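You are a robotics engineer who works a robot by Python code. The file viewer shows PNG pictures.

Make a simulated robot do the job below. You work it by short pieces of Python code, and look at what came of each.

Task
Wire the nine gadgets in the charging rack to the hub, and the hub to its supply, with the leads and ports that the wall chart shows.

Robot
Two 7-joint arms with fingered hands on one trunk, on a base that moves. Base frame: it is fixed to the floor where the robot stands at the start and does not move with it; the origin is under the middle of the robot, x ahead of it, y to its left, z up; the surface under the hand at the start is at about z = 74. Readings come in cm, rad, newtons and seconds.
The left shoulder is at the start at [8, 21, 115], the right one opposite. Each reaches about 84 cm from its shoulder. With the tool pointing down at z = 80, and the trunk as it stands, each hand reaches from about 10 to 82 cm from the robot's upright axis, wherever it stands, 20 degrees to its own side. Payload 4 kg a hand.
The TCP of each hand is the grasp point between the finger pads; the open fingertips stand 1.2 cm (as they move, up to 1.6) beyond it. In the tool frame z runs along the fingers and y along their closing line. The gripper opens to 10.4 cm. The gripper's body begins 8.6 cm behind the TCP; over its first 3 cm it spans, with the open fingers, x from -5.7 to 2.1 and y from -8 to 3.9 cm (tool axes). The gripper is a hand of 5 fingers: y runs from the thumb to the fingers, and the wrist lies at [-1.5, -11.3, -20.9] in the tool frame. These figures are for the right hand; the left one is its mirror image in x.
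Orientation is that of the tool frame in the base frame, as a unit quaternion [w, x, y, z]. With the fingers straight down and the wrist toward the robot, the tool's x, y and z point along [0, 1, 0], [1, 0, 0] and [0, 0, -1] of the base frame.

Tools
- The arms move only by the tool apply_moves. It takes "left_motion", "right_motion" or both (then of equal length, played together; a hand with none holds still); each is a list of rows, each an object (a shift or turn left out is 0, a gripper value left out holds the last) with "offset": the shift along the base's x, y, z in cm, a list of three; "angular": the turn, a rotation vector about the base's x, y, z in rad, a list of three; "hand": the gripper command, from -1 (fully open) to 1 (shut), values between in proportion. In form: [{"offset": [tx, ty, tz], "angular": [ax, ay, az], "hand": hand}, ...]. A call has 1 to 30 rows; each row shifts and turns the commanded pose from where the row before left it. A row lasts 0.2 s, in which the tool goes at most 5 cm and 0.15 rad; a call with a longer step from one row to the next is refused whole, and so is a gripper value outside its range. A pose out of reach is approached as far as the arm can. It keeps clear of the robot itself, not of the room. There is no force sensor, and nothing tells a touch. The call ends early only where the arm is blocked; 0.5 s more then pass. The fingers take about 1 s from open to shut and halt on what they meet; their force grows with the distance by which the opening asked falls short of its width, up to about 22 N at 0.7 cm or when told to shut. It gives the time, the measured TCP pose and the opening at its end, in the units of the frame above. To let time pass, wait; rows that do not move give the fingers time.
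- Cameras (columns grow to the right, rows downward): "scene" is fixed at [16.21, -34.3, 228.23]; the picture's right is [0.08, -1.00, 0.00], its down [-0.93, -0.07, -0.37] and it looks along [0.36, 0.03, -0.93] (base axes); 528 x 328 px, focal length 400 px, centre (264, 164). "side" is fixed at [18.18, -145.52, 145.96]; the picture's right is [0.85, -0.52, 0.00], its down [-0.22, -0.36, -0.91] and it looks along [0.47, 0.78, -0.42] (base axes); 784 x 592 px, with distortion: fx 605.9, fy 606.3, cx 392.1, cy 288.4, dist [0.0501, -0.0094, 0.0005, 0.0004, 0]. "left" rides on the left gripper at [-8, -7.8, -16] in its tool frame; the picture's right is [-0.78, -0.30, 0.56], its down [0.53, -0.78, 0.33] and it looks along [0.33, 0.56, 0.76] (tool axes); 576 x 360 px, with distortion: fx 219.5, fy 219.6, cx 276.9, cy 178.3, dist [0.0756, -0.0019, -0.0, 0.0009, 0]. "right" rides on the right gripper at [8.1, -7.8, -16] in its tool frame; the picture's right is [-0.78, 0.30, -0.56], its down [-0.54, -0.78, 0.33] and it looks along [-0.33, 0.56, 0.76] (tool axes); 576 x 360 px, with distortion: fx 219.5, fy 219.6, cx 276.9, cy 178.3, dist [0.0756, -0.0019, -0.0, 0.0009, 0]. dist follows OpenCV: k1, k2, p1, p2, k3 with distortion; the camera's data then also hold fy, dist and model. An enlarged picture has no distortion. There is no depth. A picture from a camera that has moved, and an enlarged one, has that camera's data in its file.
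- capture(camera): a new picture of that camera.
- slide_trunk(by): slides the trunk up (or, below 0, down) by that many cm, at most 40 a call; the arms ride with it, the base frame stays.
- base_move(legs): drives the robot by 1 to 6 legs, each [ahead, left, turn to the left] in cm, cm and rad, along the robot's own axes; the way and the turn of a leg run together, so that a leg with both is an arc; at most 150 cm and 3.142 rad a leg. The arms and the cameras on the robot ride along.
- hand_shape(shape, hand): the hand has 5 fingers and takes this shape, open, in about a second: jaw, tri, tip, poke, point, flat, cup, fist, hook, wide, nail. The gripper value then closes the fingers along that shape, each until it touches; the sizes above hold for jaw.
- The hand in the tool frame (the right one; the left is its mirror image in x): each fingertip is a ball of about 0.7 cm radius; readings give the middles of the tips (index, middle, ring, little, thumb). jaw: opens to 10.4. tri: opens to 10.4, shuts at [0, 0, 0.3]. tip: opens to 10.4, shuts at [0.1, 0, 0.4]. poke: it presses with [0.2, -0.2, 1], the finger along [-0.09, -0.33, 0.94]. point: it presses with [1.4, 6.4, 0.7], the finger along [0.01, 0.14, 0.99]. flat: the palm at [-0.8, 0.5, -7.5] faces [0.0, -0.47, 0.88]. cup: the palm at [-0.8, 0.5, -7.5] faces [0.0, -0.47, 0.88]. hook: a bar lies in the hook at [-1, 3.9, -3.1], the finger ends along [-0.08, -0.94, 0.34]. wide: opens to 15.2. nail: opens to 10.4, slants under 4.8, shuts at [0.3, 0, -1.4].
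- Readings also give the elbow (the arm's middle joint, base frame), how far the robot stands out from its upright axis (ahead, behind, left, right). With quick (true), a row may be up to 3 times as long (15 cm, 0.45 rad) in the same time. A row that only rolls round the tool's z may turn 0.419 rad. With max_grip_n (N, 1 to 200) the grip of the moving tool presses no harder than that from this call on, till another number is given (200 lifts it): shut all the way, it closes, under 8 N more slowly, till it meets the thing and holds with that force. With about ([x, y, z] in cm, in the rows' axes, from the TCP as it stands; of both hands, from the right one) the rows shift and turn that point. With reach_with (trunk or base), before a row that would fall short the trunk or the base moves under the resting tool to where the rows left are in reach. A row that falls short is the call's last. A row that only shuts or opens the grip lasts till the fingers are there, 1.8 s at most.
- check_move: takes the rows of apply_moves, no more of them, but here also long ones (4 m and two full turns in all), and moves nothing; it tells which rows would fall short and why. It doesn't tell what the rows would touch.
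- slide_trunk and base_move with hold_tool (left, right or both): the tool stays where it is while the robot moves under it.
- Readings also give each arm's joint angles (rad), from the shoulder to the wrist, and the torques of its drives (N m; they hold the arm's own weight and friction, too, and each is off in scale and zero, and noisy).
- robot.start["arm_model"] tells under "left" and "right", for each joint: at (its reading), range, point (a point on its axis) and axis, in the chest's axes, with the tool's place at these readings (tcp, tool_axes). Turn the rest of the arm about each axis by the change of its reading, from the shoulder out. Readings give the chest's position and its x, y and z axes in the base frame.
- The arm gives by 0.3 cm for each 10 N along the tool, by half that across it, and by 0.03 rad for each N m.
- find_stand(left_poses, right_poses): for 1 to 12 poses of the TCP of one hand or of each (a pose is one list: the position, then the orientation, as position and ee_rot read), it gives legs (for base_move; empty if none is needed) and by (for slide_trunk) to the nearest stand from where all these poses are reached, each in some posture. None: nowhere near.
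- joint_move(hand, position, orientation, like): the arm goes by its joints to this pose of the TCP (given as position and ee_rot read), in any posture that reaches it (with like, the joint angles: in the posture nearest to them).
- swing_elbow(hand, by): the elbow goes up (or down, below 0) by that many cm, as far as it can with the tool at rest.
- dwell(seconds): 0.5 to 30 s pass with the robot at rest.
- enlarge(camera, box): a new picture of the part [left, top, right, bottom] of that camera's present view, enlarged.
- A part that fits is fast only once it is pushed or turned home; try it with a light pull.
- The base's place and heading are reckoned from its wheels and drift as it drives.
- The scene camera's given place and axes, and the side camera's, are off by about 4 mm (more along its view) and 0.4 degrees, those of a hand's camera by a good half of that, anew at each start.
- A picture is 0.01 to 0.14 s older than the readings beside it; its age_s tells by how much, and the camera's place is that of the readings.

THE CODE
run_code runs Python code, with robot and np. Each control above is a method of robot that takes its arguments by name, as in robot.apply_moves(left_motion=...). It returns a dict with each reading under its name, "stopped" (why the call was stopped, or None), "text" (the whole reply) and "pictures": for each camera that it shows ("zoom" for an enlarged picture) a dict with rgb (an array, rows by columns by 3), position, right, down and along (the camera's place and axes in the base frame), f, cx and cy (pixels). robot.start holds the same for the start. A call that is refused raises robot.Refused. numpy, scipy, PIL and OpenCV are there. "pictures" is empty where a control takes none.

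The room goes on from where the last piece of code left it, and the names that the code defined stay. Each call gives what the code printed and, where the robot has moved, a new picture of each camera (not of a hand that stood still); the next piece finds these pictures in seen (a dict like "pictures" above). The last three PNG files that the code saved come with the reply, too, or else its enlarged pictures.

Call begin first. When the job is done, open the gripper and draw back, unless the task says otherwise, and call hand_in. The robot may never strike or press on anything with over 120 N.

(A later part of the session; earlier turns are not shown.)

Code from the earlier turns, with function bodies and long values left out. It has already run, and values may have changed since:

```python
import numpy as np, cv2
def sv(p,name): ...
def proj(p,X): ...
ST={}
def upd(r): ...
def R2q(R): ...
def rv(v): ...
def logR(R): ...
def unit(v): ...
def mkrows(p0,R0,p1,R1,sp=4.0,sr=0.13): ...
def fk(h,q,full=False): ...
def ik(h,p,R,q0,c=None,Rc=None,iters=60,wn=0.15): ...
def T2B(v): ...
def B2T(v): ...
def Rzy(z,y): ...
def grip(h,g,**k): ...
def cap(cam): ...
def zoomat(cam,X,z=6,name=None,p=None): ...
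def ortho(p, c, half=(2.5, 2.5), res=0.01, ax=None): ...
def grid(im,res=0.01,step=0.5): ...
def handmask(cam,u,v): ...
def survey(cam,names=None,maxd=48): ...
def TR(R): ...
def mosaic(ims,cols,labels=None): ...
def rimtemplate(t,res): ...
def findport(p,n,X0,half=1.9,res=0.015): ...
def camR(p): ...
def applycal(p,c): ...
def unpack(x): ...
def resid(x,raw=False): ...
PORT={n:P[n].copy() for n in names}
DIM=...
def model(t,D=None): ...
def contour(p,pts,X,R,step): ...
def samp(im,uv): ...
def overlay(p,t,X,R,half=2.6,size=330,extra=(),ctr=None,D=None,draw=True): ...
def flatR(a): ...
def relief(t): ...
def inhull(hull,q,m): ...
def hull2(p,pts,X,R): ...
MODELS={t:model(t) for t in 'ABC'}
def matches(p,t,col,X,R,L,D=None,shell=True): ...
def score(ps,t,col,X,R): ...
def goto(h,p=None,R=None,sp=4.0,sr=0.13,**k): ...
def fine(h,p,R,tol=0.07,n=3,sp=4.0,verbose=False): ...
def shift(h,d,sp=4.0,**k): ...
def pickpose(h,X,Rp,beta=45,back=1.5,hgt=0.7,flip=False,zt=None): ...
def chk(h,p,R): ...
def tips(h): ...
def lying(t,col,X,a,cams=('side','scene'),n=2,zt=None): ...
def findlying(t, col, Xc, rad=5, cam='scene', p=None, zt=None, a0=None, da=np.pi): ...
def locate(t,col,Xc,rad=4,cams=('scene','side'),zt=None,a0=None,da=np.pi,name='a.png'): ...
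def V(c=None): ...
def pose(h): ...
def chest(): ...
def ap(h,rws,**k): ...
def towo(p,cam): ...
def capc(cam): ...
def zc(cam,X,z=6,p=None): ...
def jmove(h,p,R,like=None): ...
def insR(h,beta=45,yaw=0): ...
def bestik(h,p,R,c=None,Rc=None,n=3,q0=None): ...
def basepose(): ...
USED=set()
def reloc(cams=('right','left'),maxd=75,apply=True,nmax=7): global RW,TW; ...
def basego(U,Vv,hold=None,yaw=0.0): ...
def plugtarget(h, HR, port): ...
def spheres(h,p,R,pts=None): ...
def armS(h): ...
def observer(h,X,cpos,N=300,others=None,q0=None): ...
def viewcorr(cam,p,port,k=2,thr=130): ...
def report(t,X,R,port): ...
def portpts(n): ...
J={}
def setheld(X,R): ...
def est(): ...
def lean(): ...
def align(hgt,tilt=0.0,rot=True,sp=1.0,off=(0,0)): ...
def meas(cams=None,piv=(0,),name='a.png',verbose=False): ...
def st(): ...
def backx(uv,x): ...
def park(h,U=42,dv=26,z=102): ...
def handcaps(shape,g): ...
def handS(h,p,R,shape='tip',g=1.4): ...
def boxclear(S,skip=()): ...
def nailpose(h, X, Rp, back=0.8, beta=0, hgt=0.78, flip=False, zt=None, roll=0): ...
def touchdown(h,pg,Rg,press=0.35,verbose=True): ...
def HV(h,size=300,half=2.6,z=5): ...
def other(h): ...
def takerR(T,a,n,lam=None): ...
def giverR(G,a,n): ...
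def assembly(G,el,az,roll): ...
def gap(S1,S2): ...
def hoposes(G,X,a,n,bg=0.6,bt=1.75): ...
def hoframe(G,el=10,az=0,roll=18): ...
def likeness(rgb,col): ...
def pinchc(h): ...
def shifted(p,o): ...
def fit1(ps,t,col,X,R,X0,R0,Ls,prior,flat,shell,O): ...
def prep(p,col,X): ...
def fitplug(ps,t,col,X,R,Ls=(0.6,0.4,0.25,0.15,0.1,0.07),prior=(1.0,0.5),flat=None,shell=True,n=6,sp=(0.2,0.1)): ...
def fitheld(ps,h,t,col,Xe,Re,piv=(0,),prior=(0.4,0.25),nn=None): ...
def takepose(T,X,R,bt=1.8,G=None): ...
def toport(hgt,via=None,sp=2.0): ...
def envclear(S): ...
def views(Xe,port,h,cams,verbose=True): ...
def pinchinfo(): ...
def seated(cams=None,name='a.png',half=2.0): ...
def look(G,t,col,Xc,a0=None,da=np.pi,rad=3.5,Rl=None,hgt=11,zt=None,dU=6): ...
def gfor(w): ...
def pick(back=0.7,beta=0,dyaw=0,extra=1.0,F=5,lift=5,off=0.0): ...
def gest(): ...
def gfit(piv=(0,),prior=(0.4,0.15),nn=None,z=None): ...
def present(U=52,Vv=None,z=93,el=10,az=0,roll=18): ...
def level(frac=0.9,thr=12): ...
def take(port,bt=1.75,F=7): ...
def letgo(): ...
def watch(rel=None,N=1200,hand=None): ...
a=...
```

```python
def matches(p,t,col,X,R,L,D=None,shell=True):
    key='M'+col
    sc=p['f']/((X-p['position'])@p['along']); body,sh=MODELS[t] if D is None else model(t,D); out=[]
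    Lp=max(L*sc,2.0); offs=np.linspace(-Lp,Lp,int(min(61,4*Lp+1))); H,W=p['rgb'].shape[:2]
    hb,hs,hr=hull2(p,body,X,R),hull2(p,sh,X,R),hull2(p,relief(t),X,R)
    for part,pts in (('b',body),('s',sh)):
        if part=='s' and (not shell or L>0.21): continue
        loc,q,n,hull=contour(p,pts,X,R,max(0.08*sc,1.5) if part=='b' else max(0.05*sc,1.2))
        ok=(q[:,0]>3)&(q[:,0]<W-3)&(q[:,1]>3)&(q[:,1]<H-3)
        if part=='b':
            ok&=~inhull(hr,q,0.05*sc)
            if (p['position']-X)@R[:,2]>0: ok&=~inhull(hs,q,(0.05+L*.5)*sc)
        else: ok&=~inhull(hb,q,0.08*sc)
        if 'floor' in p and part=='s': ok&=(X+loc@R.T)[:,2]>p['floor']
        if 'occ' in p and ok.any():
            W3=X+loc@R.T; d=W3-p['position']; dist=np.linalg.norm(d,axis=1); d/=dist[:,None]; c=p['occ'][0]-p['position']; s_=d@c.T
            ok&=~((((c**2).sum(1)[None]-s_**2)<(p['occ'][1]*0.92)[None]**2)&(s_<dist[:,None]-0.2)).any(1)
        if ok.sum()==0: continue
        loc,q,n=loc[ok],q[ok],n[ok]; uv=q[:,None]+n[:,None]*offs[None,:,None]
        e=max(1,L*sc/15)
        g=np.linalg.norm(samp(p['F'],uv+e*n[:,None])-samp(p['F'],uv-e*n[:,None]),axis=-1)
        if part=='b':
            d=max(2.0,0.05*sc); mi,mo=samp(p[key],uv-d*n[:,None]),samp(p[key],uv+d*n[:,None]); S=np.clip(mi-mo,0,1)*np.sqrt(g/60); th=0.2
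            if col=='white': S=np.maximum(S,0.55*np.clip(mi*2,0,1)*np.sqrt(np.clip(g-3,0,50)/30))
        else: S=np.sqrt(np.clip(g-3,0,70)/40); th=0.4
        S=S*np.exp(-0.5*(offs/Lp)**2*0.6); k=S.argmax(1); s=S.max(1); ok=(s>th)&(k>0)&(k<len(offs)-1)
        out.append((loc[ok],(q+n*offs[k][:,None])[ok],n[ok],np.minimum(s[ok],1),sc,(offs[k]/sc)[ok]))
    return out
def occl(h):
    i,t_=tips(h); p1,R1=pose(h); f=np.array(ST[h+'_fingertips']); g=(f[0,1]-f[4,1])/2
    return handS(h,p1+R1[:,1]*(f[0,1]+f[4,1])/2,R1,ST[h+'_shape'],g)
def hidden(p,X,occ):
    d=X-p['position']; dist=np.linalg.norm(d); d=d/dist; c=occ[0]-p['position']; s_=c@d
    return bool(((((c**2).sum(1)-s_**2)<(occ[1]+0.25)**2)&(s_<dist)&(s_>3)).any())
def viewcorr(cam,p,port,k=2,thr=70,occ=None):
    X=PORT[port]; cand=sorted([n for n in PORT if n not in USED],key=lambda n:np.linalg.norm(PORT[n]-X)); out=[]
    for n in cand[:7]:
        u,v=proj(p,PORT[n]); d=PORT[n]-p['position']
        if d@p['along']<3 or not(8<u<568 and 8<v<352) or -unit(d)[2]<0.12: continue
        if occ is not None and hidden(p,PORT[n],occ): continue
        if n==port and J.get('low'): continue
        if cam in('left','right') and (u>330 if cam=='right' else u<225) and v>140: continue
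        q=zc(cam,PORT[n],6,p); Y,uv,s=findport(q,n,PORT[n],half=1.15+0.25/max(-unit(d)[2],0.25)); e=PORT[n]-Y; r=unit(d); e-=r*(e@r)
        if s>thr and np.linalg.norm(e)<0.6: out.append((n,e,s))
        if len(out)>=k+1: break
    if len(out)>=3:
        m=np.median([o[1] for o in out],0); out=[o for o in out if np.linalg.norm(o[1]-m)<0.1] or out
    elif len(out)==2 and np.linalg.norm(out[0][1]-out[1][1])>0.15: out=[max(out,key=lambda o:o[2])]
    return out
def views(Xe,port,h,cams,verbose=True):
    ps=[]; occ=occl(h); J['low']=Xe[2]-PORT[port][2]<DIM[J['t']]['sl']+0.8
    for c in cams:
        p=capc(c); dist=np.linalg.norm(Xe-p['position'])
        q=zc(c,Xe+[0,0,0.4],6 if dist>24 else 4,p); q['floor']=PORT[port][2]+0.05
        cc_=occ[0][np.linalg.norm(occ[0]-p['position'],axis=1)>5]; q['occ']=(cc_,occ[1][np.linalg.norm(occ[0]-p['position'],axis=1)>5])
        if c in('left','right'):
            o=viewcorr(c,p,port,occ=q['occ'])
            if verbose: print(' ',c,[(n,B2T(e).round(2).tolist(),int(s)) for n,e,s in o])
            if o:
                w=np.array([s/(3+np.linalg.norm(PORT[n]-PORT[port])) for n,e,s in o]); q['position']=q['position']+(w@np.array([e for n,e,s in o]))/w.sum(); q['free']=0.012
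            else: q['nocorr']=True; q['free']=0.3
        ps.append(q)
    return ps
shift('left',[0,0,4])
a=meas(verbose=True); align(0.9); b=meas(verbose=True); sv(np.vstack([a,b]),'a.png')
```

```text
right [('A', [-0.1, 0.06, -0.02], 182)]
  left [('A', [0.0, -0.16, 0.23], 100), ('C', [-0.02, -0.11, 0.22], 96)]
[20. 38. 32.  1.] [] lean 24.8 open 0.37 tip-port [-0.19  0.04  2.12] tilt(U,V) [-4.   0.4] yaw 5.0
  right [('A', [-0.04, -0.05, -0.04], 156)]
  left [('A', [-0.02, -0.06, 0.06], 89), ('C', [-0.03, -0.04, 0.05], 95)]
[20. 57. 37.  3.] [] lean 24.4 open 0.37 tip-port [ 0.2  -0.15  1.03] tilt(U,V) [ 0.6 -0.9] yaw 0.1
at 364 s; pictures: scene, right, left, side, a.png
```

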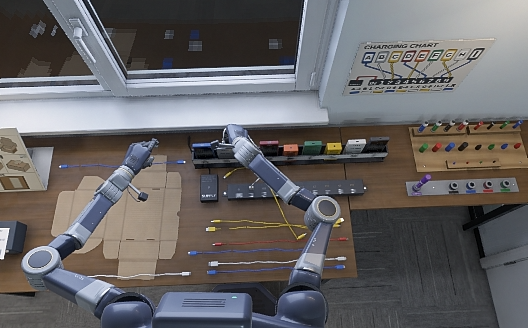

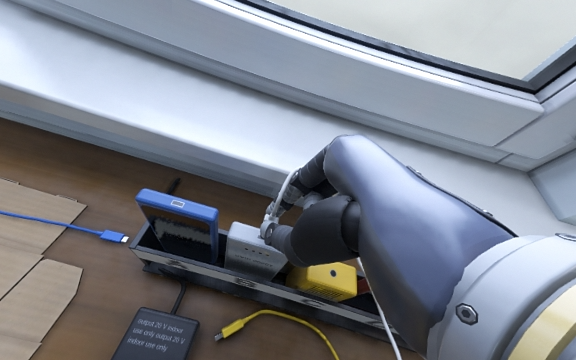

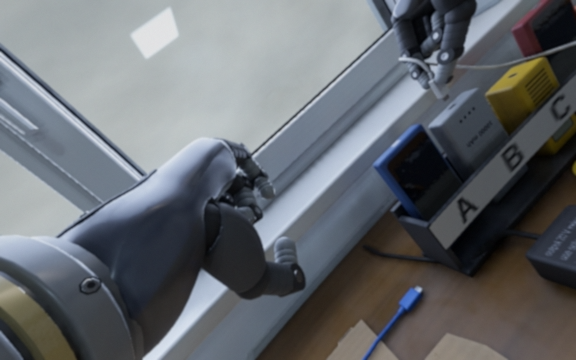

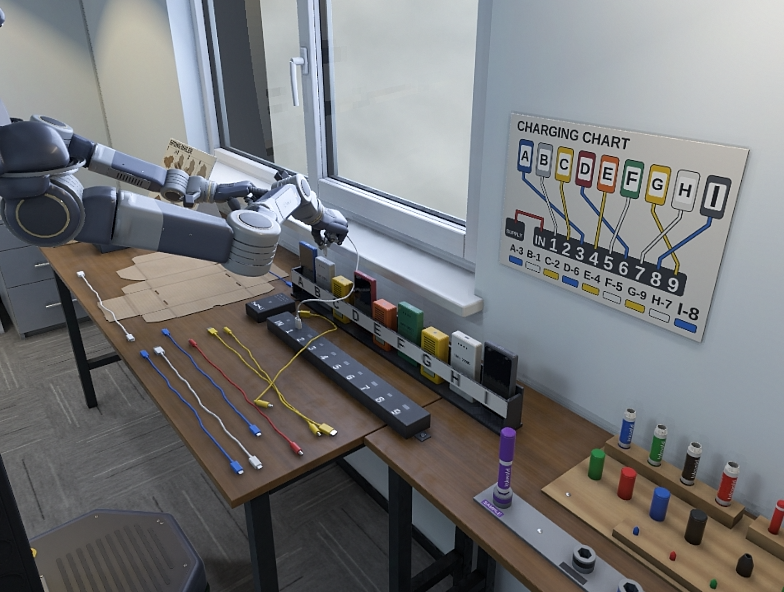

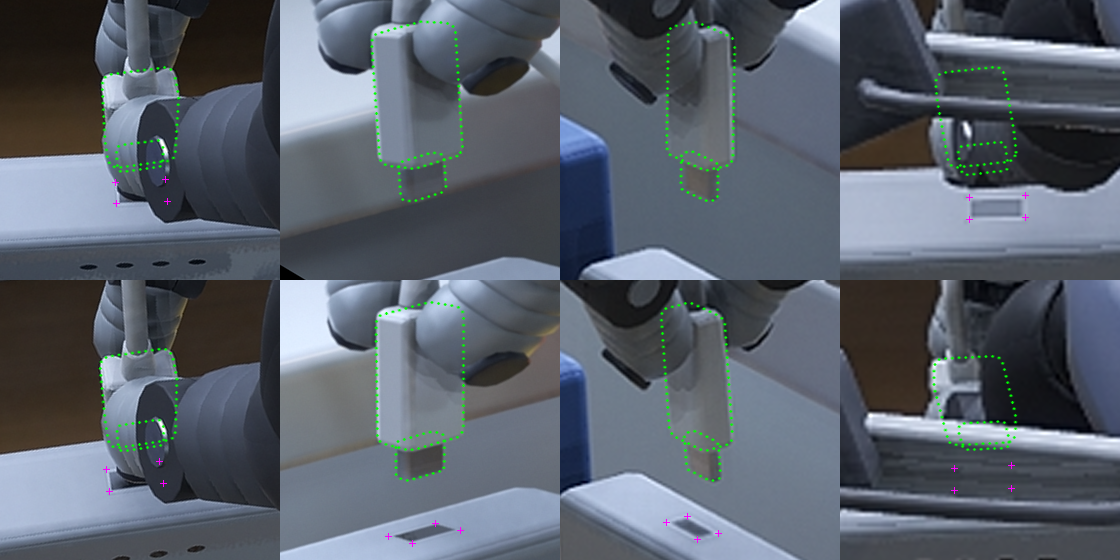

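```python
def tiperr():
    X,R=J['X'],J['R']; return B2T(X+R[:,2]*DIM[J['t']]['sl']-PORT[J['port']]),np.degrees(B2T(R[:,2])[:2])
def goodcams(): return tuple(c for c,s in zip([p['cam'] for p in J['ps']],J['s']) if s>=10 or c in('left','right'))
def servo(hgt=0.3,n=4,tol=0.065):
    for i in range(n):
        e,tl=tiperr(); R=J['R']; x=B2T(R[:,0]); yaw=0 if J['t']=='B' else np.degrees(np.arctan(-x[0]/x[1]))
        if np.abs(e[:2]).max()<tol and e[2]<hgt+0.2 and np.abs(tl).max()<3.5 and abs(yaw)<4: return True
        if J['s'].sum()<45: print('weak fit'); return False
        align(hgt,rot=np.abs(tl).max()>1.5 or abs(yaw)>2); J['im']=meas(J['cams'])
    e,tl=tiperr(); return bool(np.abs(e[:2]).max()<tol*1.5)
def enter():
    h=J['h']; e,tl=tiperr(); shift(h,T2B([-e[0]*0.7,-e[1]*0.7,-e[2]-0.42]),sp=0.2); J['im']=meas(J['cams']); e,tl=tiperr()
    return bool(e[2]<-0.11 and np.abs(e[:2]).max()<0.14 and np.abs(tl).max()<8)
def home(F=12,n=7,step=0.3):
    h=J['h']; sl=DIM[J['t']]['sl']; firm=False; lag=0
    for i in range(n):
        e,tl=tiperr()
        if not firm and e[2]<-0.25: grip(h,1.0,max_grip_n=F); firm=True
        cor=np.clip(np.radians(tl)*1.8*0.7,-0.12,0.12)*(np.abs(tl)>1.5)
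        shift(h,T2B([cor[0],cor[1],-step]),sp=0.16); J['im']=meas(J['cams']); e2,tl=tiperr(); lag+=step-(e[2]-e2[2])
        X,R=J['X'],J['R']; print('   gap',round(sl+e2[2],2),'lag',round(lag,2),'pinch',((pinchc(h)-X)@R).round(2),ST[h+'_joint torques'][1:6:2])
        if sl+e2[2]<0.05:
            shift(h,[0,0,-0.2],sp=0.16); J['lag']=lag+0.2; return True
        if np.abs(tl).max()>10 or np.abs(e2[:2]).max()>0.25 or lag>1.5 or J['s'].sum()<30: break
    J['lag']=lag; return False
def release(cams=None):
    h=J['h']; m=1 if h=='right' else -1; shift(h,[0,0,0.35]); grip(h,0.55); R1=pose(h)[1]; side=-R1[:,0]*m; side[2]=0
    shift(h,unit(side)*1.8+[0,0,1.6],sp=1); return seated(cams or J['cams'])
J['cams']=goodcams()
ok=servo(); ims=[J['im']]
if ok:
    ok=enter(); ims.append(J['im'])
    if ok: ok=home(); ims.append(J['im'])
print(ok); sv(np.vstack(ims),'a.png')
```

```text
[21. 55. 39.] [] lean 24.4 open 0.37 tip-port [0.02 0.07 0.44] tilt(U,V) [ 0.6 -0.8] yaw 1.2
[19. 59. 42.] [] lean 24.4 open 0.37 tip-port [0.04 0.05 0.26] tilt(U,V) [ 0.8 -0.9] yaw 0.5
[20. 43. 30.] [] lean 24.7 open 0.38 tip-port [-0.07  0.03 -0.12] tilt(U,V) [-1.1 -0.4] yaw 0.6
[23. 43. 27.] [] lean 24.7 open 0.37 tip-port [-0.07  0.07 -0.17] tilt(U,V) [-0.7 -0.2] yaw -0.3
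   gap 0.48 lag 0.25 pinch [ 0.23 -0.16 -2.  ] [10.24, -0.41, -0.35]
[25. 39. 25.] [] lean 24.9 open 0.42 tip-port [-0.08  0.05 -0.29] tilt(U,V) [-2.3  2. ] yaw -1.6
   gap 0.36 lag 0.42 pinch [ 0.18 -0.16 -1.87] [9.21, -0.76, -0.6]
[21. 34. 27.] [] lean 25.0 open 0.28 tip-port [-0.09  0.09 -0.31] tilt(U,V) [-2.1 -4.5] yaw 6.3
   gap 0.34 lag 0.7 pinch [ 0.43 -0.06 -1.78] [8.34, -0.99, -0.76]
[24. 21. 13.] [] lean 24.6 open 0.26 tip-port [-0.04  0.01 -0.45] tilt(U,V) [ 0.4 -3.3] yaw 5.2
   gap 0.2 lag 0.86 pinch [ 0.37 -0.1  -0.96] [12.61, 0.97, 0.18]
[24. 20. 11.] [] lean 24.7 open 0.26 tip-port [-0.01 -0.01 -0.47] tilt(U,V) [ 1.8 -2.6] yaw 6.7
   gap 0.18 lag 1.15 pinch [ 0.26 -0.05 -0.96] [10.66, 0.62, -0.27]
[26. 19. 10.] [] lean 25.1 open 0.26 tip-port [-0.04  0.02 -0.46] tilt(U,V) [-0.2 -3.3] yaw 6.7
   gap 0.19 lag 1.45 pinch [ 0.42  0.01 -0.88] [8.5, -0.63, -0.74]
[27. 21. 12.] [] lean 25.1 open 0.26 tip-port [-0.01 -0.01 -0.54] tilt(U,V) [-0.2 -1.3] yaw 5.2
   gap 0.11 lag 1.68 pinch [ 0.28 -0.01 -0.76] [8.36, -1.24, -0.78]
False
at 371 s; pictures: scene, right, side, a.png
```

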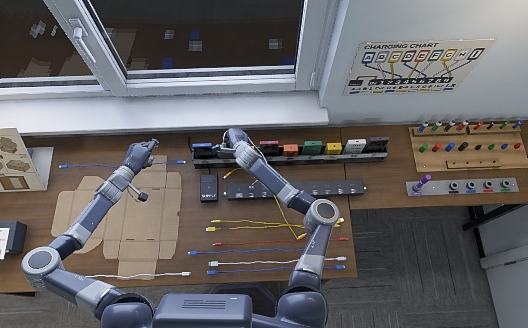

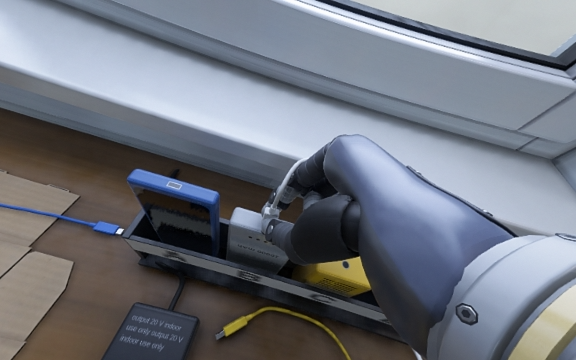

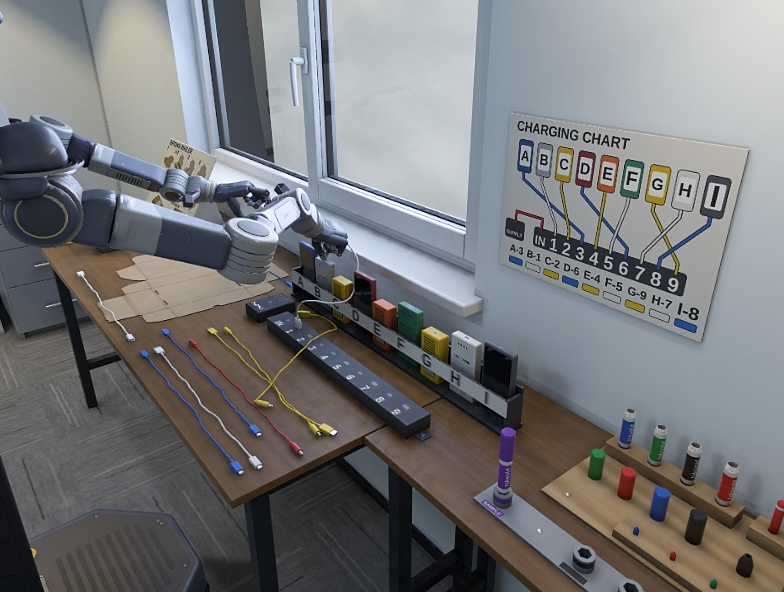

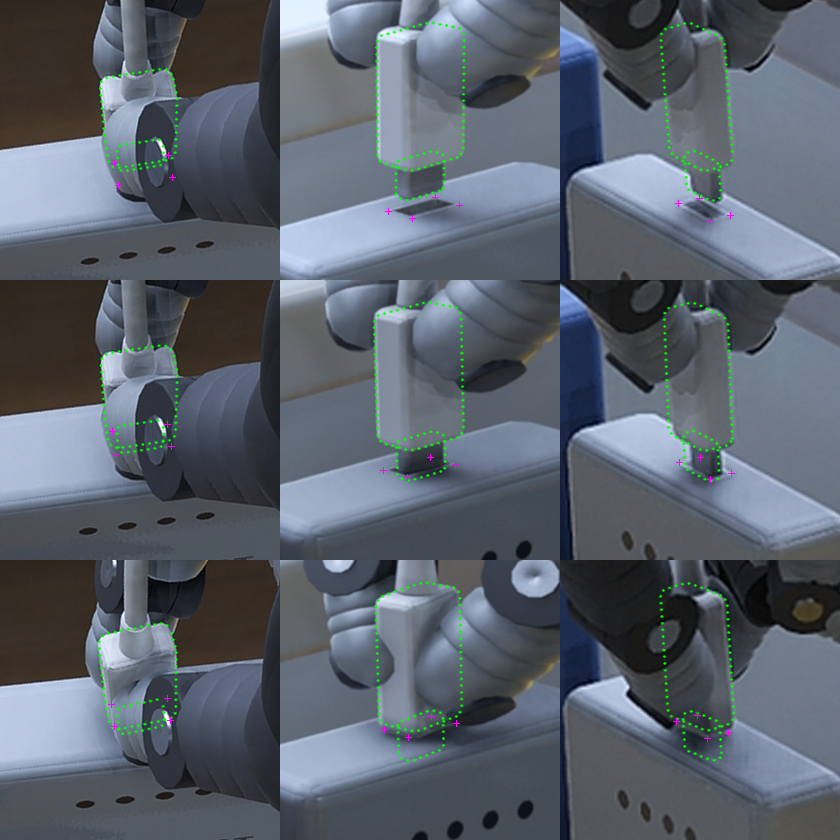

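```python
def repush(F=20,back=1.95,n=4,step=0.3):
    h=J['h']; shift(h,[0,0,0.3]); grip(h,0.6); shift(h,[0,0,0.6]); seated(J['cams'],name=None)
    X,R=J['X'],J['R']; p1,R1=pose(h); c=X-back*R[:,2]; c[:2]=0.5*c[:2]+0.5*PORT[J['port']][:2]
    fine(h,p1+(c-pinchc(h))-R1@[0.05*(1 if h=='right' else -1),-0.05,0],R1,n=2,sp=1); grip(h,1.0,max_grip_n=7); setheld(X,R); st()
    return home(F=F,n=n,step=step)
ok=repush(); print(ok); a=J['im']
if ok: b=release(); sv(np.hstack([a,b[:280]]),'a.png')
```

```text
seated: gap 0.09 [39. 40. 21.] tip-port [-0.07  0.03 -0.56] tilt(U,V) [-2.5  0.5] yaw 3.7
  tcp [-0.02 -0.05  2.25] tq [-1.79, 13.53, 4.11, 1.32, -0.33, 0.63, 0.1] open 0.02
[17. 33. 21.] [] lean 24.6 open 0.02 tip-port [-0.07  0.11 -0.56] tilt(U,V) [-1.  2.] yaw 5.0
   gap 0.09 lag 0.3 pinch [ 0.04  0.06 -1.81] [11.92, 0.43, 0.33]
[18. 31. 21.] [] lean 24.9 open 0.02 tip-port [-0.06  0.09 -0.55] tilt(U,V) [-0.7  0.8] yaw 5.8
   gap 0.1 lag 0.61 pinch [-0.07 -0.01 -1.83] [9.97, 0.33, -0.62]
[20. 32. 21.] [] lean 25.0 open 0.02 tip-port [-0.07  0.11 -0.57] tilt(U,V) [-1.1  2.1] yaw 4.7
   gap 0.08 lag 0.89 pinch [-0.03 -0.01 -1.8 ] [7.05, -0.08, -1.02]
[20. 29. 19.] [] lean 25.1 open 0.02 tip-port [-0.07  0.12 -0.57] tilt(U,V) [-1.2  2. ] yaw 3.8
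   gap 0.08 lag 1.19 pinch [-0.08  0.   -1.67] [5.09, -0.42, -1.28]
False
at 380 s; pictures: scene, right, side, a.png
```

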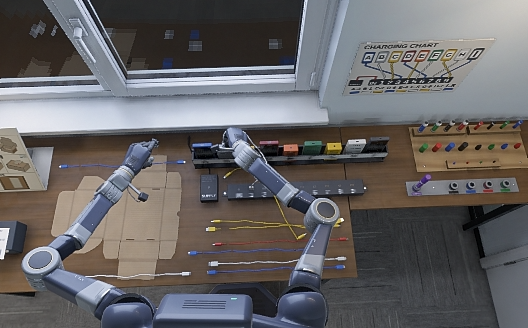

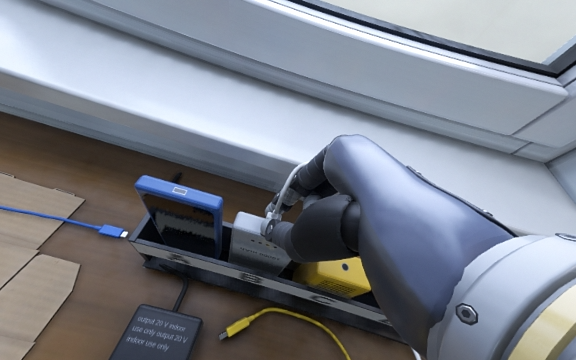

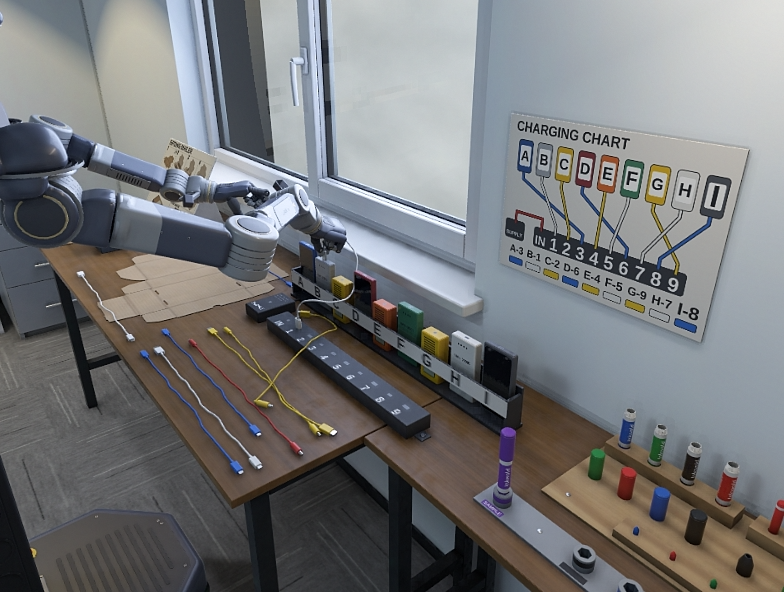

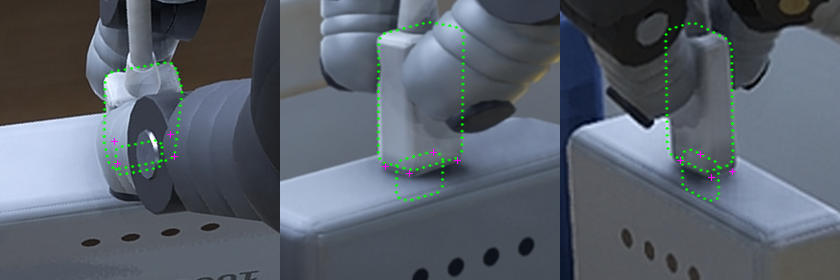

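```python
h='right'; shift(h,[0,0,0.75]); grip(h,0.6); a=seated(name=None)
def foot(cams=None,half=1.3,size=300):
    port=J['port']; ims=[]
    for c in cams or J['cams']:
        if c==J['h']: continue
        p=capc(c); q=zc(c,PORT[port],6,p); ims.append(overlay(q,J['t'],PORT[port],np.eye(3),half=half,size=size,draw=False,ctr=PORT[port]+[0,0,0.3]))
    return np.hstack(ims)
f1=foot()
def pulltest():
    h=J['h']; X,R=J['X'],J['R']; p1,R1=pose(h)
    fine(h,p1+(X-1.6*R[:,2]-pinchc(h)),R1,n=1,sp=1); grip(h,1.0,max_grip_n=3); t0=np.array(ST[h+'_joint torques']); shift(h,[0,0,0.5],sp=0.15); print('pull dq',(np.array(ST[h+'_joint torques'])-t0).round(2)); grip(h,0.55)
pulltest(); shift(h,T2B([0,-2,1.5]),sp=1); b=seated(name=None); f2=foot()
sv(np.vstack([np.hstack([a,f1]),np.hstack([b,f2])]),'a.png')
```

```text
seated: gap 0.08 [37. 34. 26.] tip-port [-0.08  0.03 -0.57] tilt(U,V) [-2.8  0.8] yaw 2.4
pull dq [-0.42  2.3   1.05  0.55 -0.13  0.41  0.11]
seated: gap 0.1 [43. 40. 23.] tip-port [-0.07  0.02 -0.55] tilt(U,V) [-4. -0.] yaw 0.9
at 388 s; pictures: scene, right, side, a.png
```

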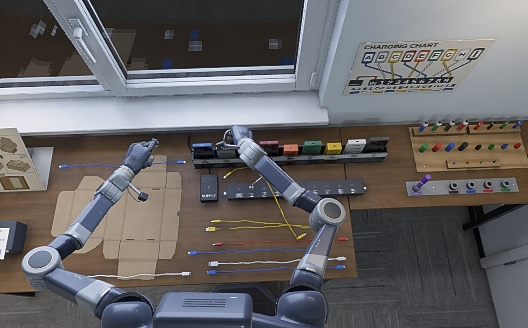

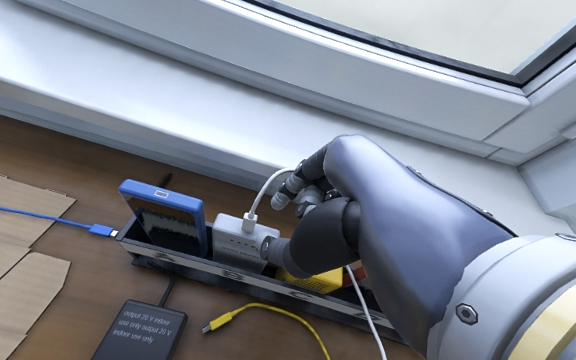

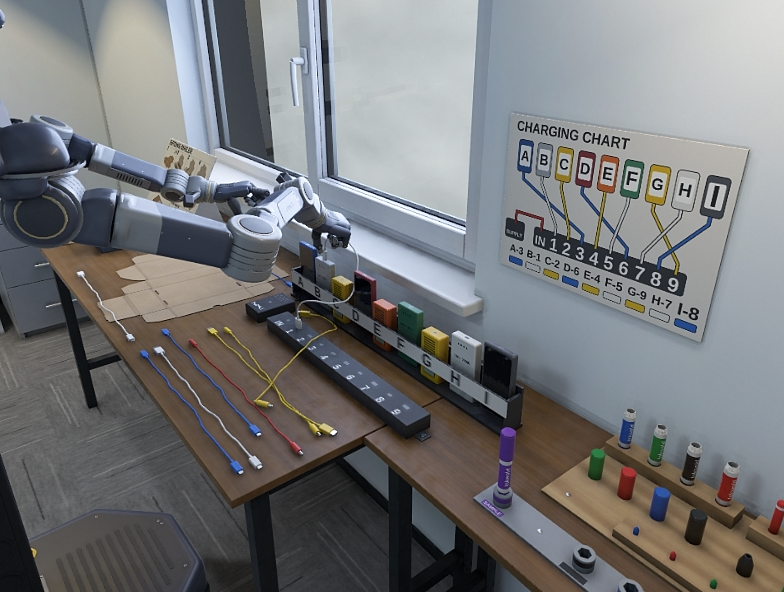

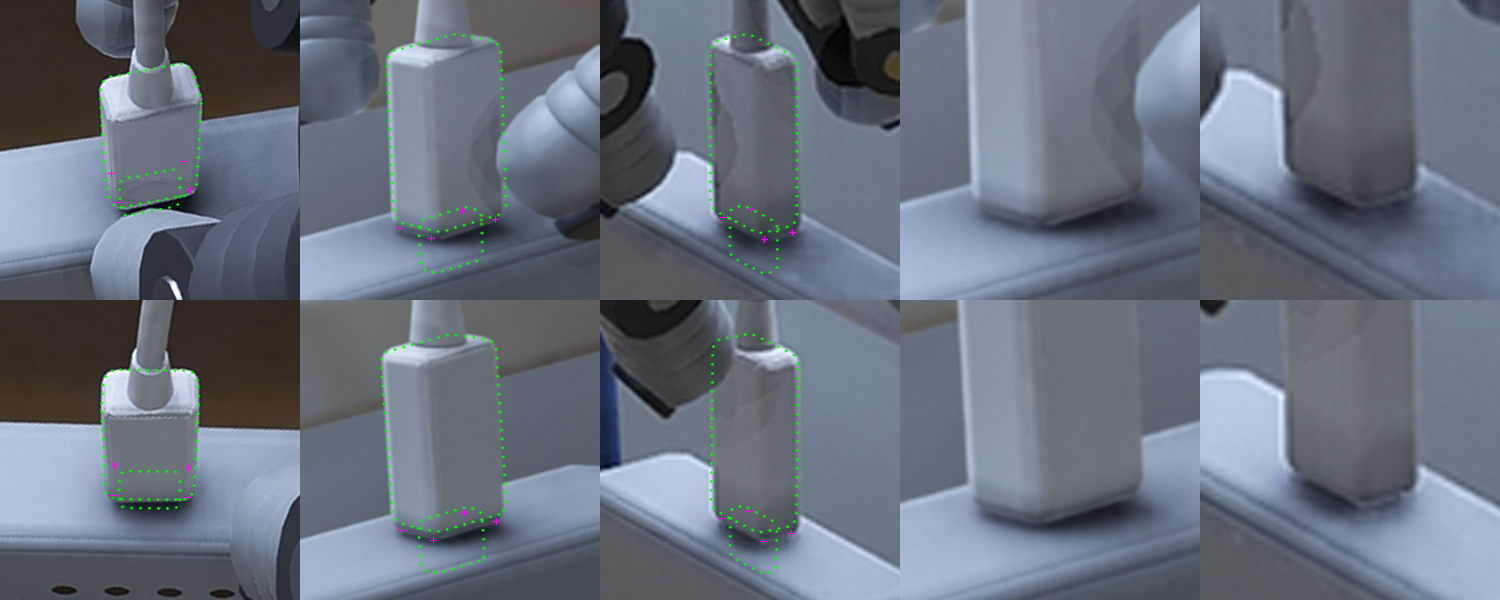

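```python
def force(h,t0):
    c,Rc=chest(); P_,RR,pts,axs=fk(h,ST[h+'_joint angles'],True); Jm=np.cross(axs,P_-pts)/100
    d=np.array(ST[h+'_joint torques'])-t0; f=np.linalg.lstsq(Jm[:6],d[:6],rcond=None)[0]; return B2T(Rc@f).round(1)
def shoulderpush(total=1.5,F=12,fmax=22):
    h=J['h']; X,R=J['X'],J['R']; p1,R1=pose(h); c=PORT[J['port']]+[0,0,X[2]-PORT[J['port']][2]+DIM[J['t']]['l']+0.65]; c[:2]=0.5*c[:2]+0.5*(X-3*R[:,2])[:2]
    fine(h,p1+(c-pinchc(h))-R1@[0.05*(1 if h=='right' else -1),-0.05,0],R1,n=2,sp=1); grip(h,1.0,max_grip_n=7); grip(h,1.0,max_grip_n=F); t0=np.array(ST[h+'_joint torques']); d=0
    while d<total:
        shift(h,[0,0,-0.3],sp=0.16); d+=0.3; f=force(h,t0); print('   push',round(d,1),f,B2T(pinchc(h)-PORT[J['port']]),ST[h+'_opening'])
        if -f[2]>fmax or pinchc(h)[2]-PORT[J['port']][2]<1.4: break
    return d
d=shoulderpush(1.8); f1=foot(); a=seated(name=None)
shift(h,[0,0,d*0.6]); grip(h,0.55); shift(h,T2B([0,-2,1.0]),sp=1); b=seated(name=None); f2=foot()
sv(np.vstack([np.hstack([a,f1]),np.hstack([b,f2])]),'a.png')
```

```text
push 0.3 [ 0.3  0.7 -5.4] [0.04 0.07 3.37] 0.0
   push 0.6 [ 2.4  1.3 -9.7] [-0.14  0.03  3.25] 0.0
   push 0.9 [  3.1   1.5 -12.8] [0.13 0.03 3.28] 0.0
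   push 1.2 [  0.4   0.6 -15. ] [0.13 0.06 3.24] 0.0
   push 1.5 [  0.8   0.8 -18.3] [ 0.09 -0.16  3.17] 0.0
   push 1.8 [  3.4   0.2 -19.9] [-0.02  0.19  2.67] 0.0
seated: gap 0.06 [ 1. 31. 25.] tip-port [-0.04  0.05 -0.59] tilt(U,V) [-2.7  0.2] yaw 1.7
seated: gap 0.11 [45. 44. 22.] tip-port [-0.09  0.05 -0.54] tilt(U,V) [-5.9  0.7] yaw -0.2
at 400 s; pictures: scene, side, a.png
```

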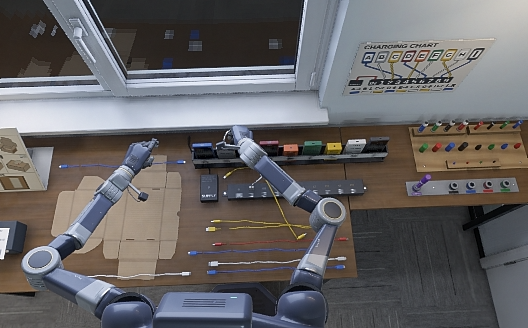

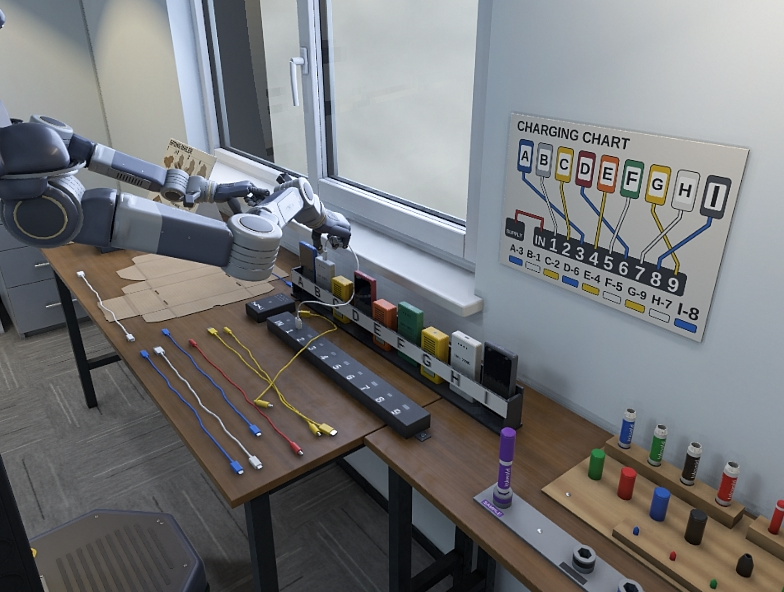

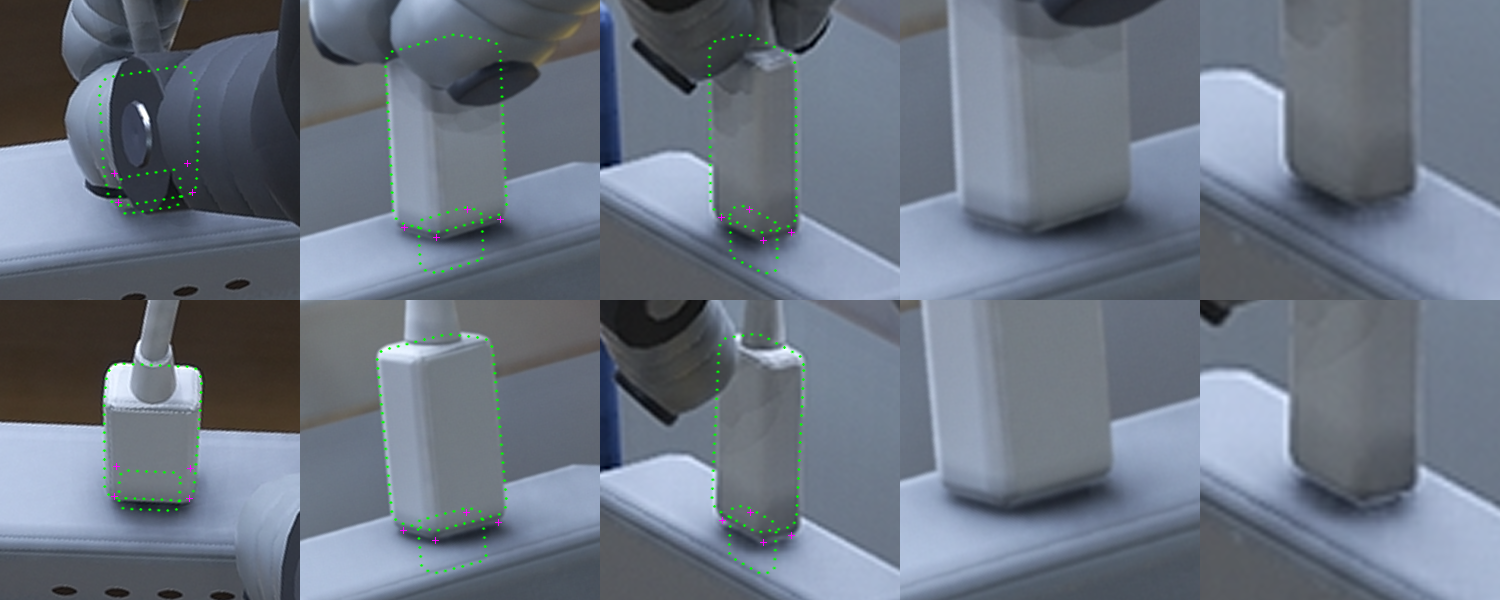

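```python
USED.add('B')
shift(h,T2B([0,-4,2]),sp=1.5); shift(h,T2B([-3,-5,6]),sp=2); shift(h,T2B([-16,-12,4]),sp=3)
ok=watch(rel=[-26,16,2.0],hand='left',N=2500)
c=capc('left')['position']; shift('left',[0,0,PORT['B'][2]+1.0-c[2]]); print(B2T(capc('left')['position']-PORT['B']))
f=foot(cams=('left','side'),half=1.6,size=500); b=seated(cams=('left','side','scene'),name=None); sv(f,'a.png'); sv(b,'b.png')
```

```text
watch cam at [-25.32  15.12   2.95] [13.4, 1.65, 89.44]
[-25.14  15.3    1.11]
seated: gap 0.08 [25. 42. 35.] tip-port [ 0.01  0.03 -0.57] tilt(U,V) [-4.8 -0.4] yaw 2.1
at 409 s; pictures: scene, right, left, side, a.png, b.png
```

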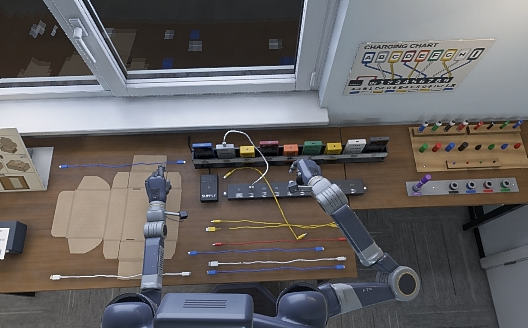

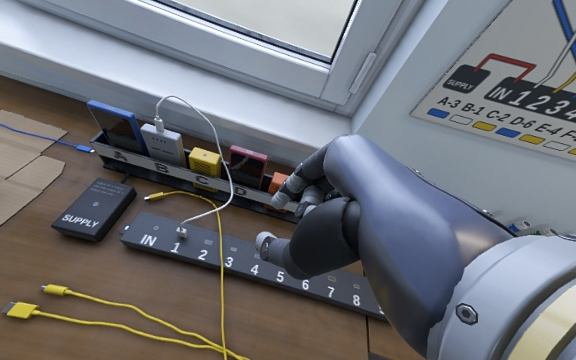

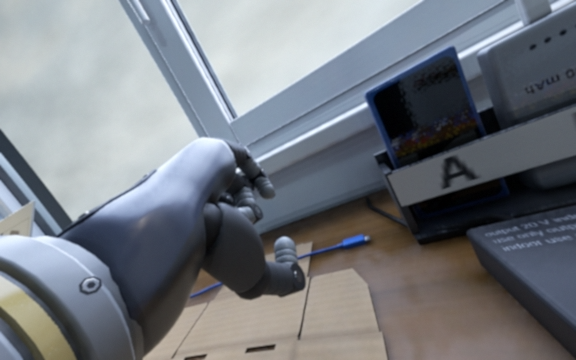

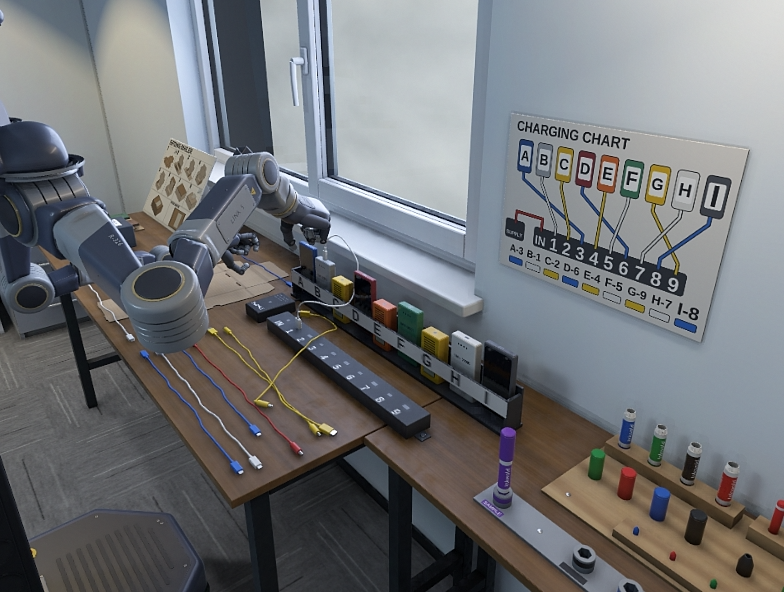

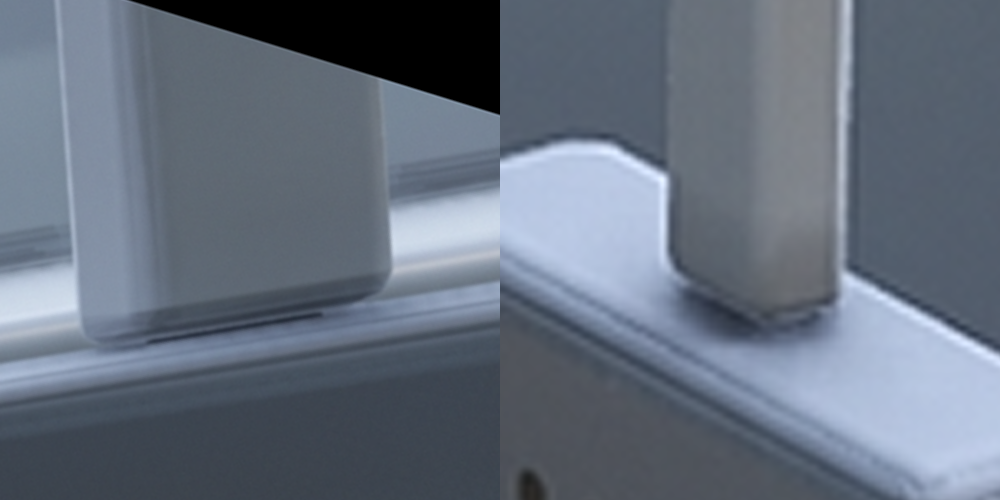

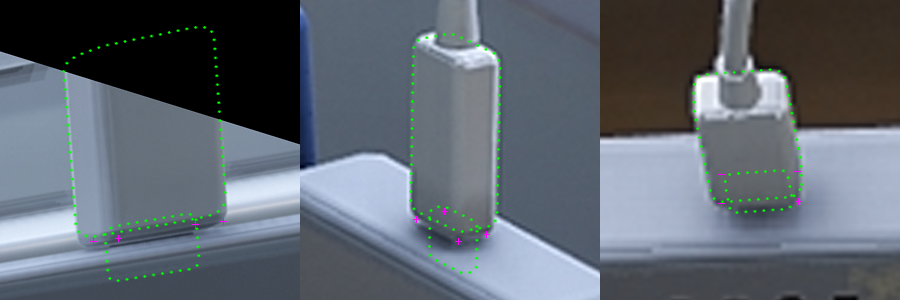

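```python
shift('left',T2B([-8,3,8])); park('left',U=46,dv=30)
a=look('right','B','yellow',T2B([42.2,-52.5,74]),a0=T2B([0.5,-0.86,0]),da=0.8,rad=2.5); sv(a,'a.png')
pg,Rg=pickpose('right',J['X'],J['R'],beta=45,back=1.4); print(chk('right',pg+[0,0,5],Rg),chk('right',pg,Rg),bestik('right',pg,Rg))
```

```text
goto err left [-3.67  0.52  2.95] [ 0.01  0.24 -0.03] ["left hand out of reach, approached as far as the arm can: row 6 (row 6: the arm would meet the robot's body; short by 2.4 cm and 0.122 rad)"]
lying [ 42.58 -53.09  74.63] [ 0.45 -0.89 -0.  ] [115.]
coarse 1.02
every row is in reach every row is in reach (0.45553845122010617, array([ 0.85, -0.7 , -0.38,  1.95,  0.18, -0.37, -1.53]), array([[ 19.05, -43.56, 125.79],
       [ 19.06, -43.57, 118.79],
       [ 14.73, -39.77, 111.87],
       [  3.07, -30.5 ,  96.93],
       [ 12.06, -34.37,  96.26],
       [ 30.51, -41.21,  90.87],
       [ 36.2 , -42.2 ,  86.92]]))
at 415 s; pictures: scene, right, left, side, a.png
```

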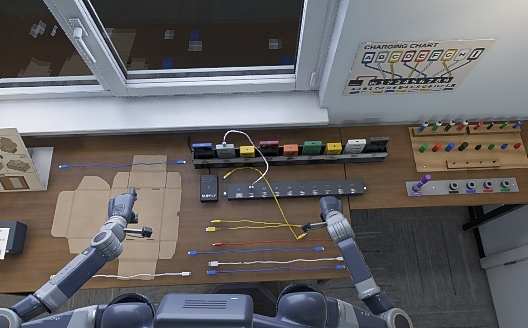

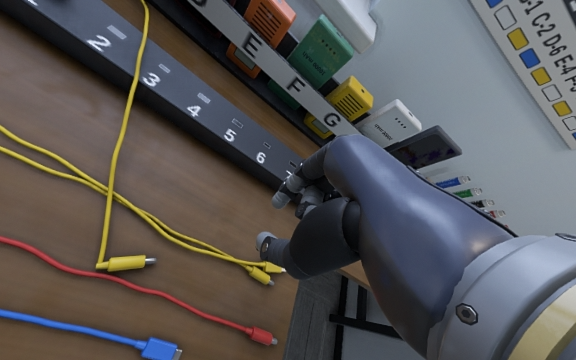

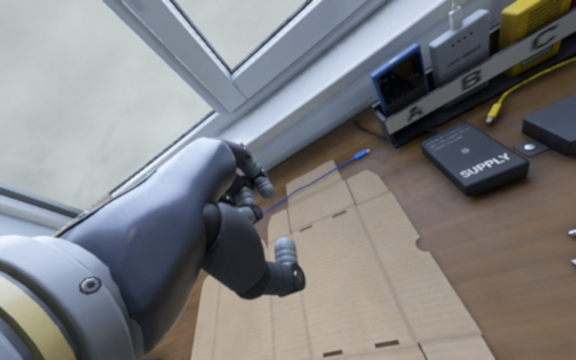

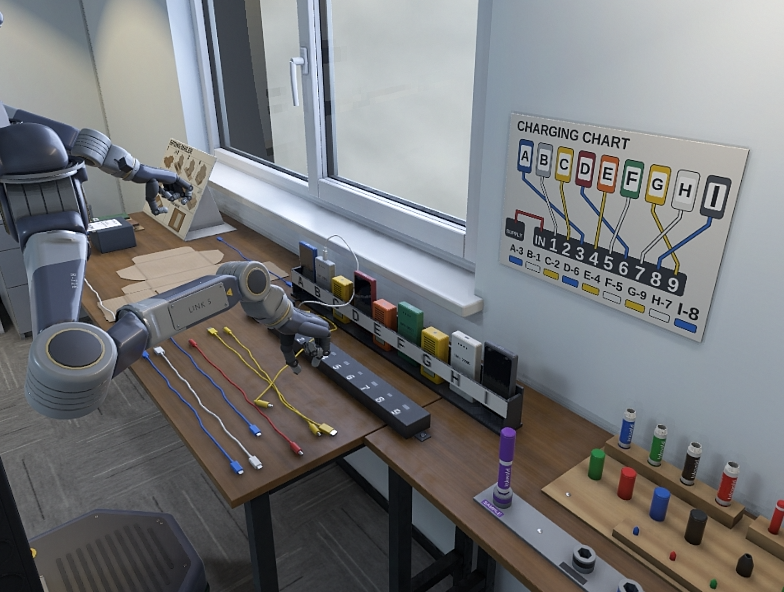

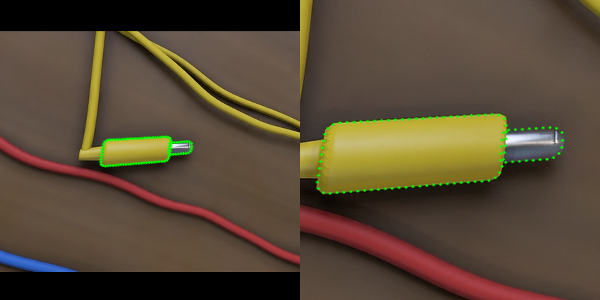

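```python
def pickB(beta=45,back=1.45,slide=0.0,extra=0.9,F=5,off=0.0,lift=4,flip=False):
    G=J['G']; X,R=J['X'],J['R']; a=R[:,2]
    if ST[G+'_shape']!='tip': upd(robot.hand_shape(shape='tip',hand=G))
    grip(G,gfor(1.1+extra)); pg,Rg=pickpose(G,X,R,beta=beta,back=back,zt=J.get('zt'),flip=flip); pg=pg+Rg[:,1]*off
    bc=boxclear(handS(G,pg,Rg,'tip',1.8),skip=('table','table2')); print('clear',bc)
    c=chk(G,pg+[0,0,6],Rg)
    if min(bc.values())<0.1 or not c.startswith('every'): print('NO',c); return None
    goto(G,pg+[0,0,6],Rg); fine(G,pg+a*slide+[0,0,1.4],Rg,n=1,sp=2); print(ST[G+'_elbow'])
    q=zc(G,X,4); X3,R3,s=fitplug([q],'B',J['col'],X,R,prior=(0.15,0.02),n=2,sp=(0.08,0.01)); d=X3-X; d-=a*(d@a); print('corr',B2T(d),s)
    im=overlay(q,'B',X3,R3,half=3.2,size=280,extra=tips(G))
    if s[0]>20 and np.linalg.norm(d)<0.5: pg=pg+d
    else: d=d*0
    if slide: fine(G,pg+a*slide+[0,0,0.08],Rg,n=1,sp=0.6); goto(G,pg+[0,0,0.08],Rg,sp=0.5)
    else: fine(G,pg+[0,0,0.5],Rg,n=1,sp=0.8)
    e=pg-pose(G)[0]; shift(G,e-[0,0,0.4],sp=0.4); print('down',B2T(pose(G)[0]-pg))
    grip(G,1.0,max_grip_n=F); upd(robot.dwell(seconds=0.5)); im2=HV(G,280)
    shift(G,[0,0,2.0],sp=0.6); shift(G,[0,0,lift-2.0],sp=1.2); print('opening',ST[G+'_opening'],ST[G+'_fingertips'][0],ST[G+'_fingertips'][4])
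    J.update(h=G,HX=Rg.T@(X+d-pg),HR=Rg.T@R,mode='side',beta=beta,yaw=0.0)
    return np.hstack([im,im2,HV(G,280)])
a=pickB(slide=1.9); sv(a,'a.png')
```

```text
clear {'hub': 12.18, 'rack': 26.28, 'E': 27.59, 'sup': 27.75}
[1.55, -39.88, 94.76]
corr [-0.28 -0.14 -0.03] [66.]
down [ 0.18 -0.14 -0.  ]
opening 0.0 [0.2, 0.28, 0.39] [-0.12, -1.59, 0.33]
at 432 s; pictures: scene, right, side, a.png
```

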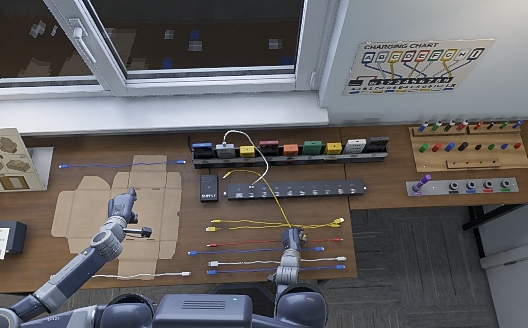

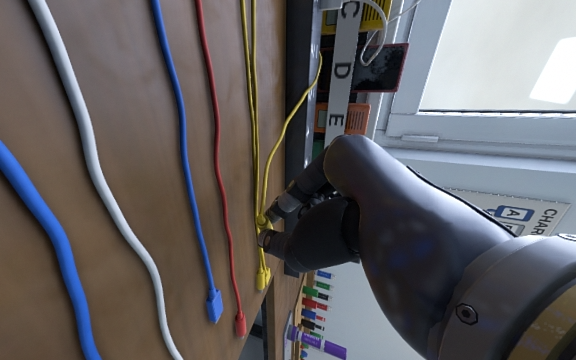

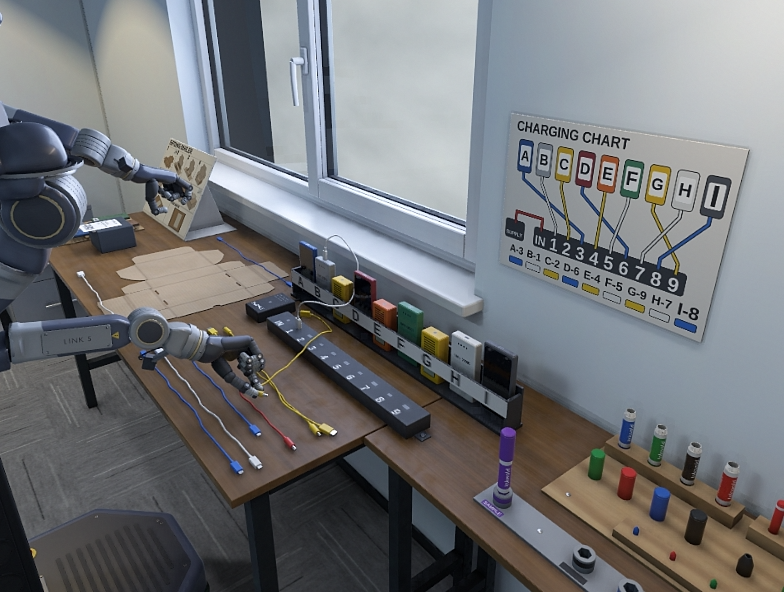

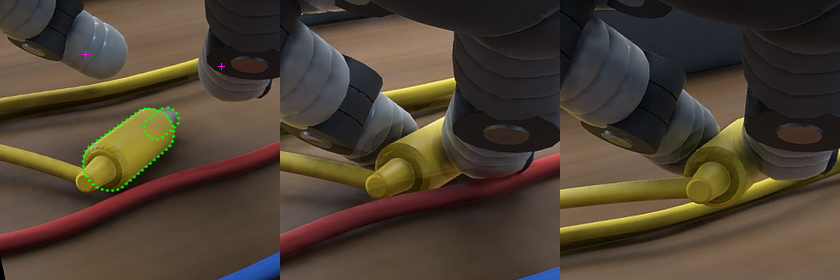

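```python
h='right'; J['HX']=J['HX']+[0,-0.6,0]
Rin=insR('right',45,-0.2); p0,R0=pose(h); Rm=rv(logR(Rin@R0.T)*0.5)@R0
print(chk(h,T2B([36,-66,82]),Rm)); goto(h,T2B([36,-66,82]),Rm,sp=1.2,sr=0.07); print(ST['right_fingertips'][0],ST['right_fingertips'][4],ST['right_elbow'])
print(chk(h,T2B([36,-76,90]),Rin)); goto(h,T2B([36,-76,90]),Rin,sp=1.2,sr=0.07); print(ST['right_fingertips'][0],ST['right_fingertips'][4],ST['right_elbow'])
sv(HV(h),'a.png')
```

```text
every row is in reach
[0.2, 0.28, 0.39] [-0.12, -1.59, 0.33] [-1.89, -39.82, 97.83]
every row is in reach
[0.2, 0.28, 0.39] [-0.12, -1.59, 0.33] [10.72, -40.04, 90.61]
at 442 s; pictures: scene, right, side, a.png
```

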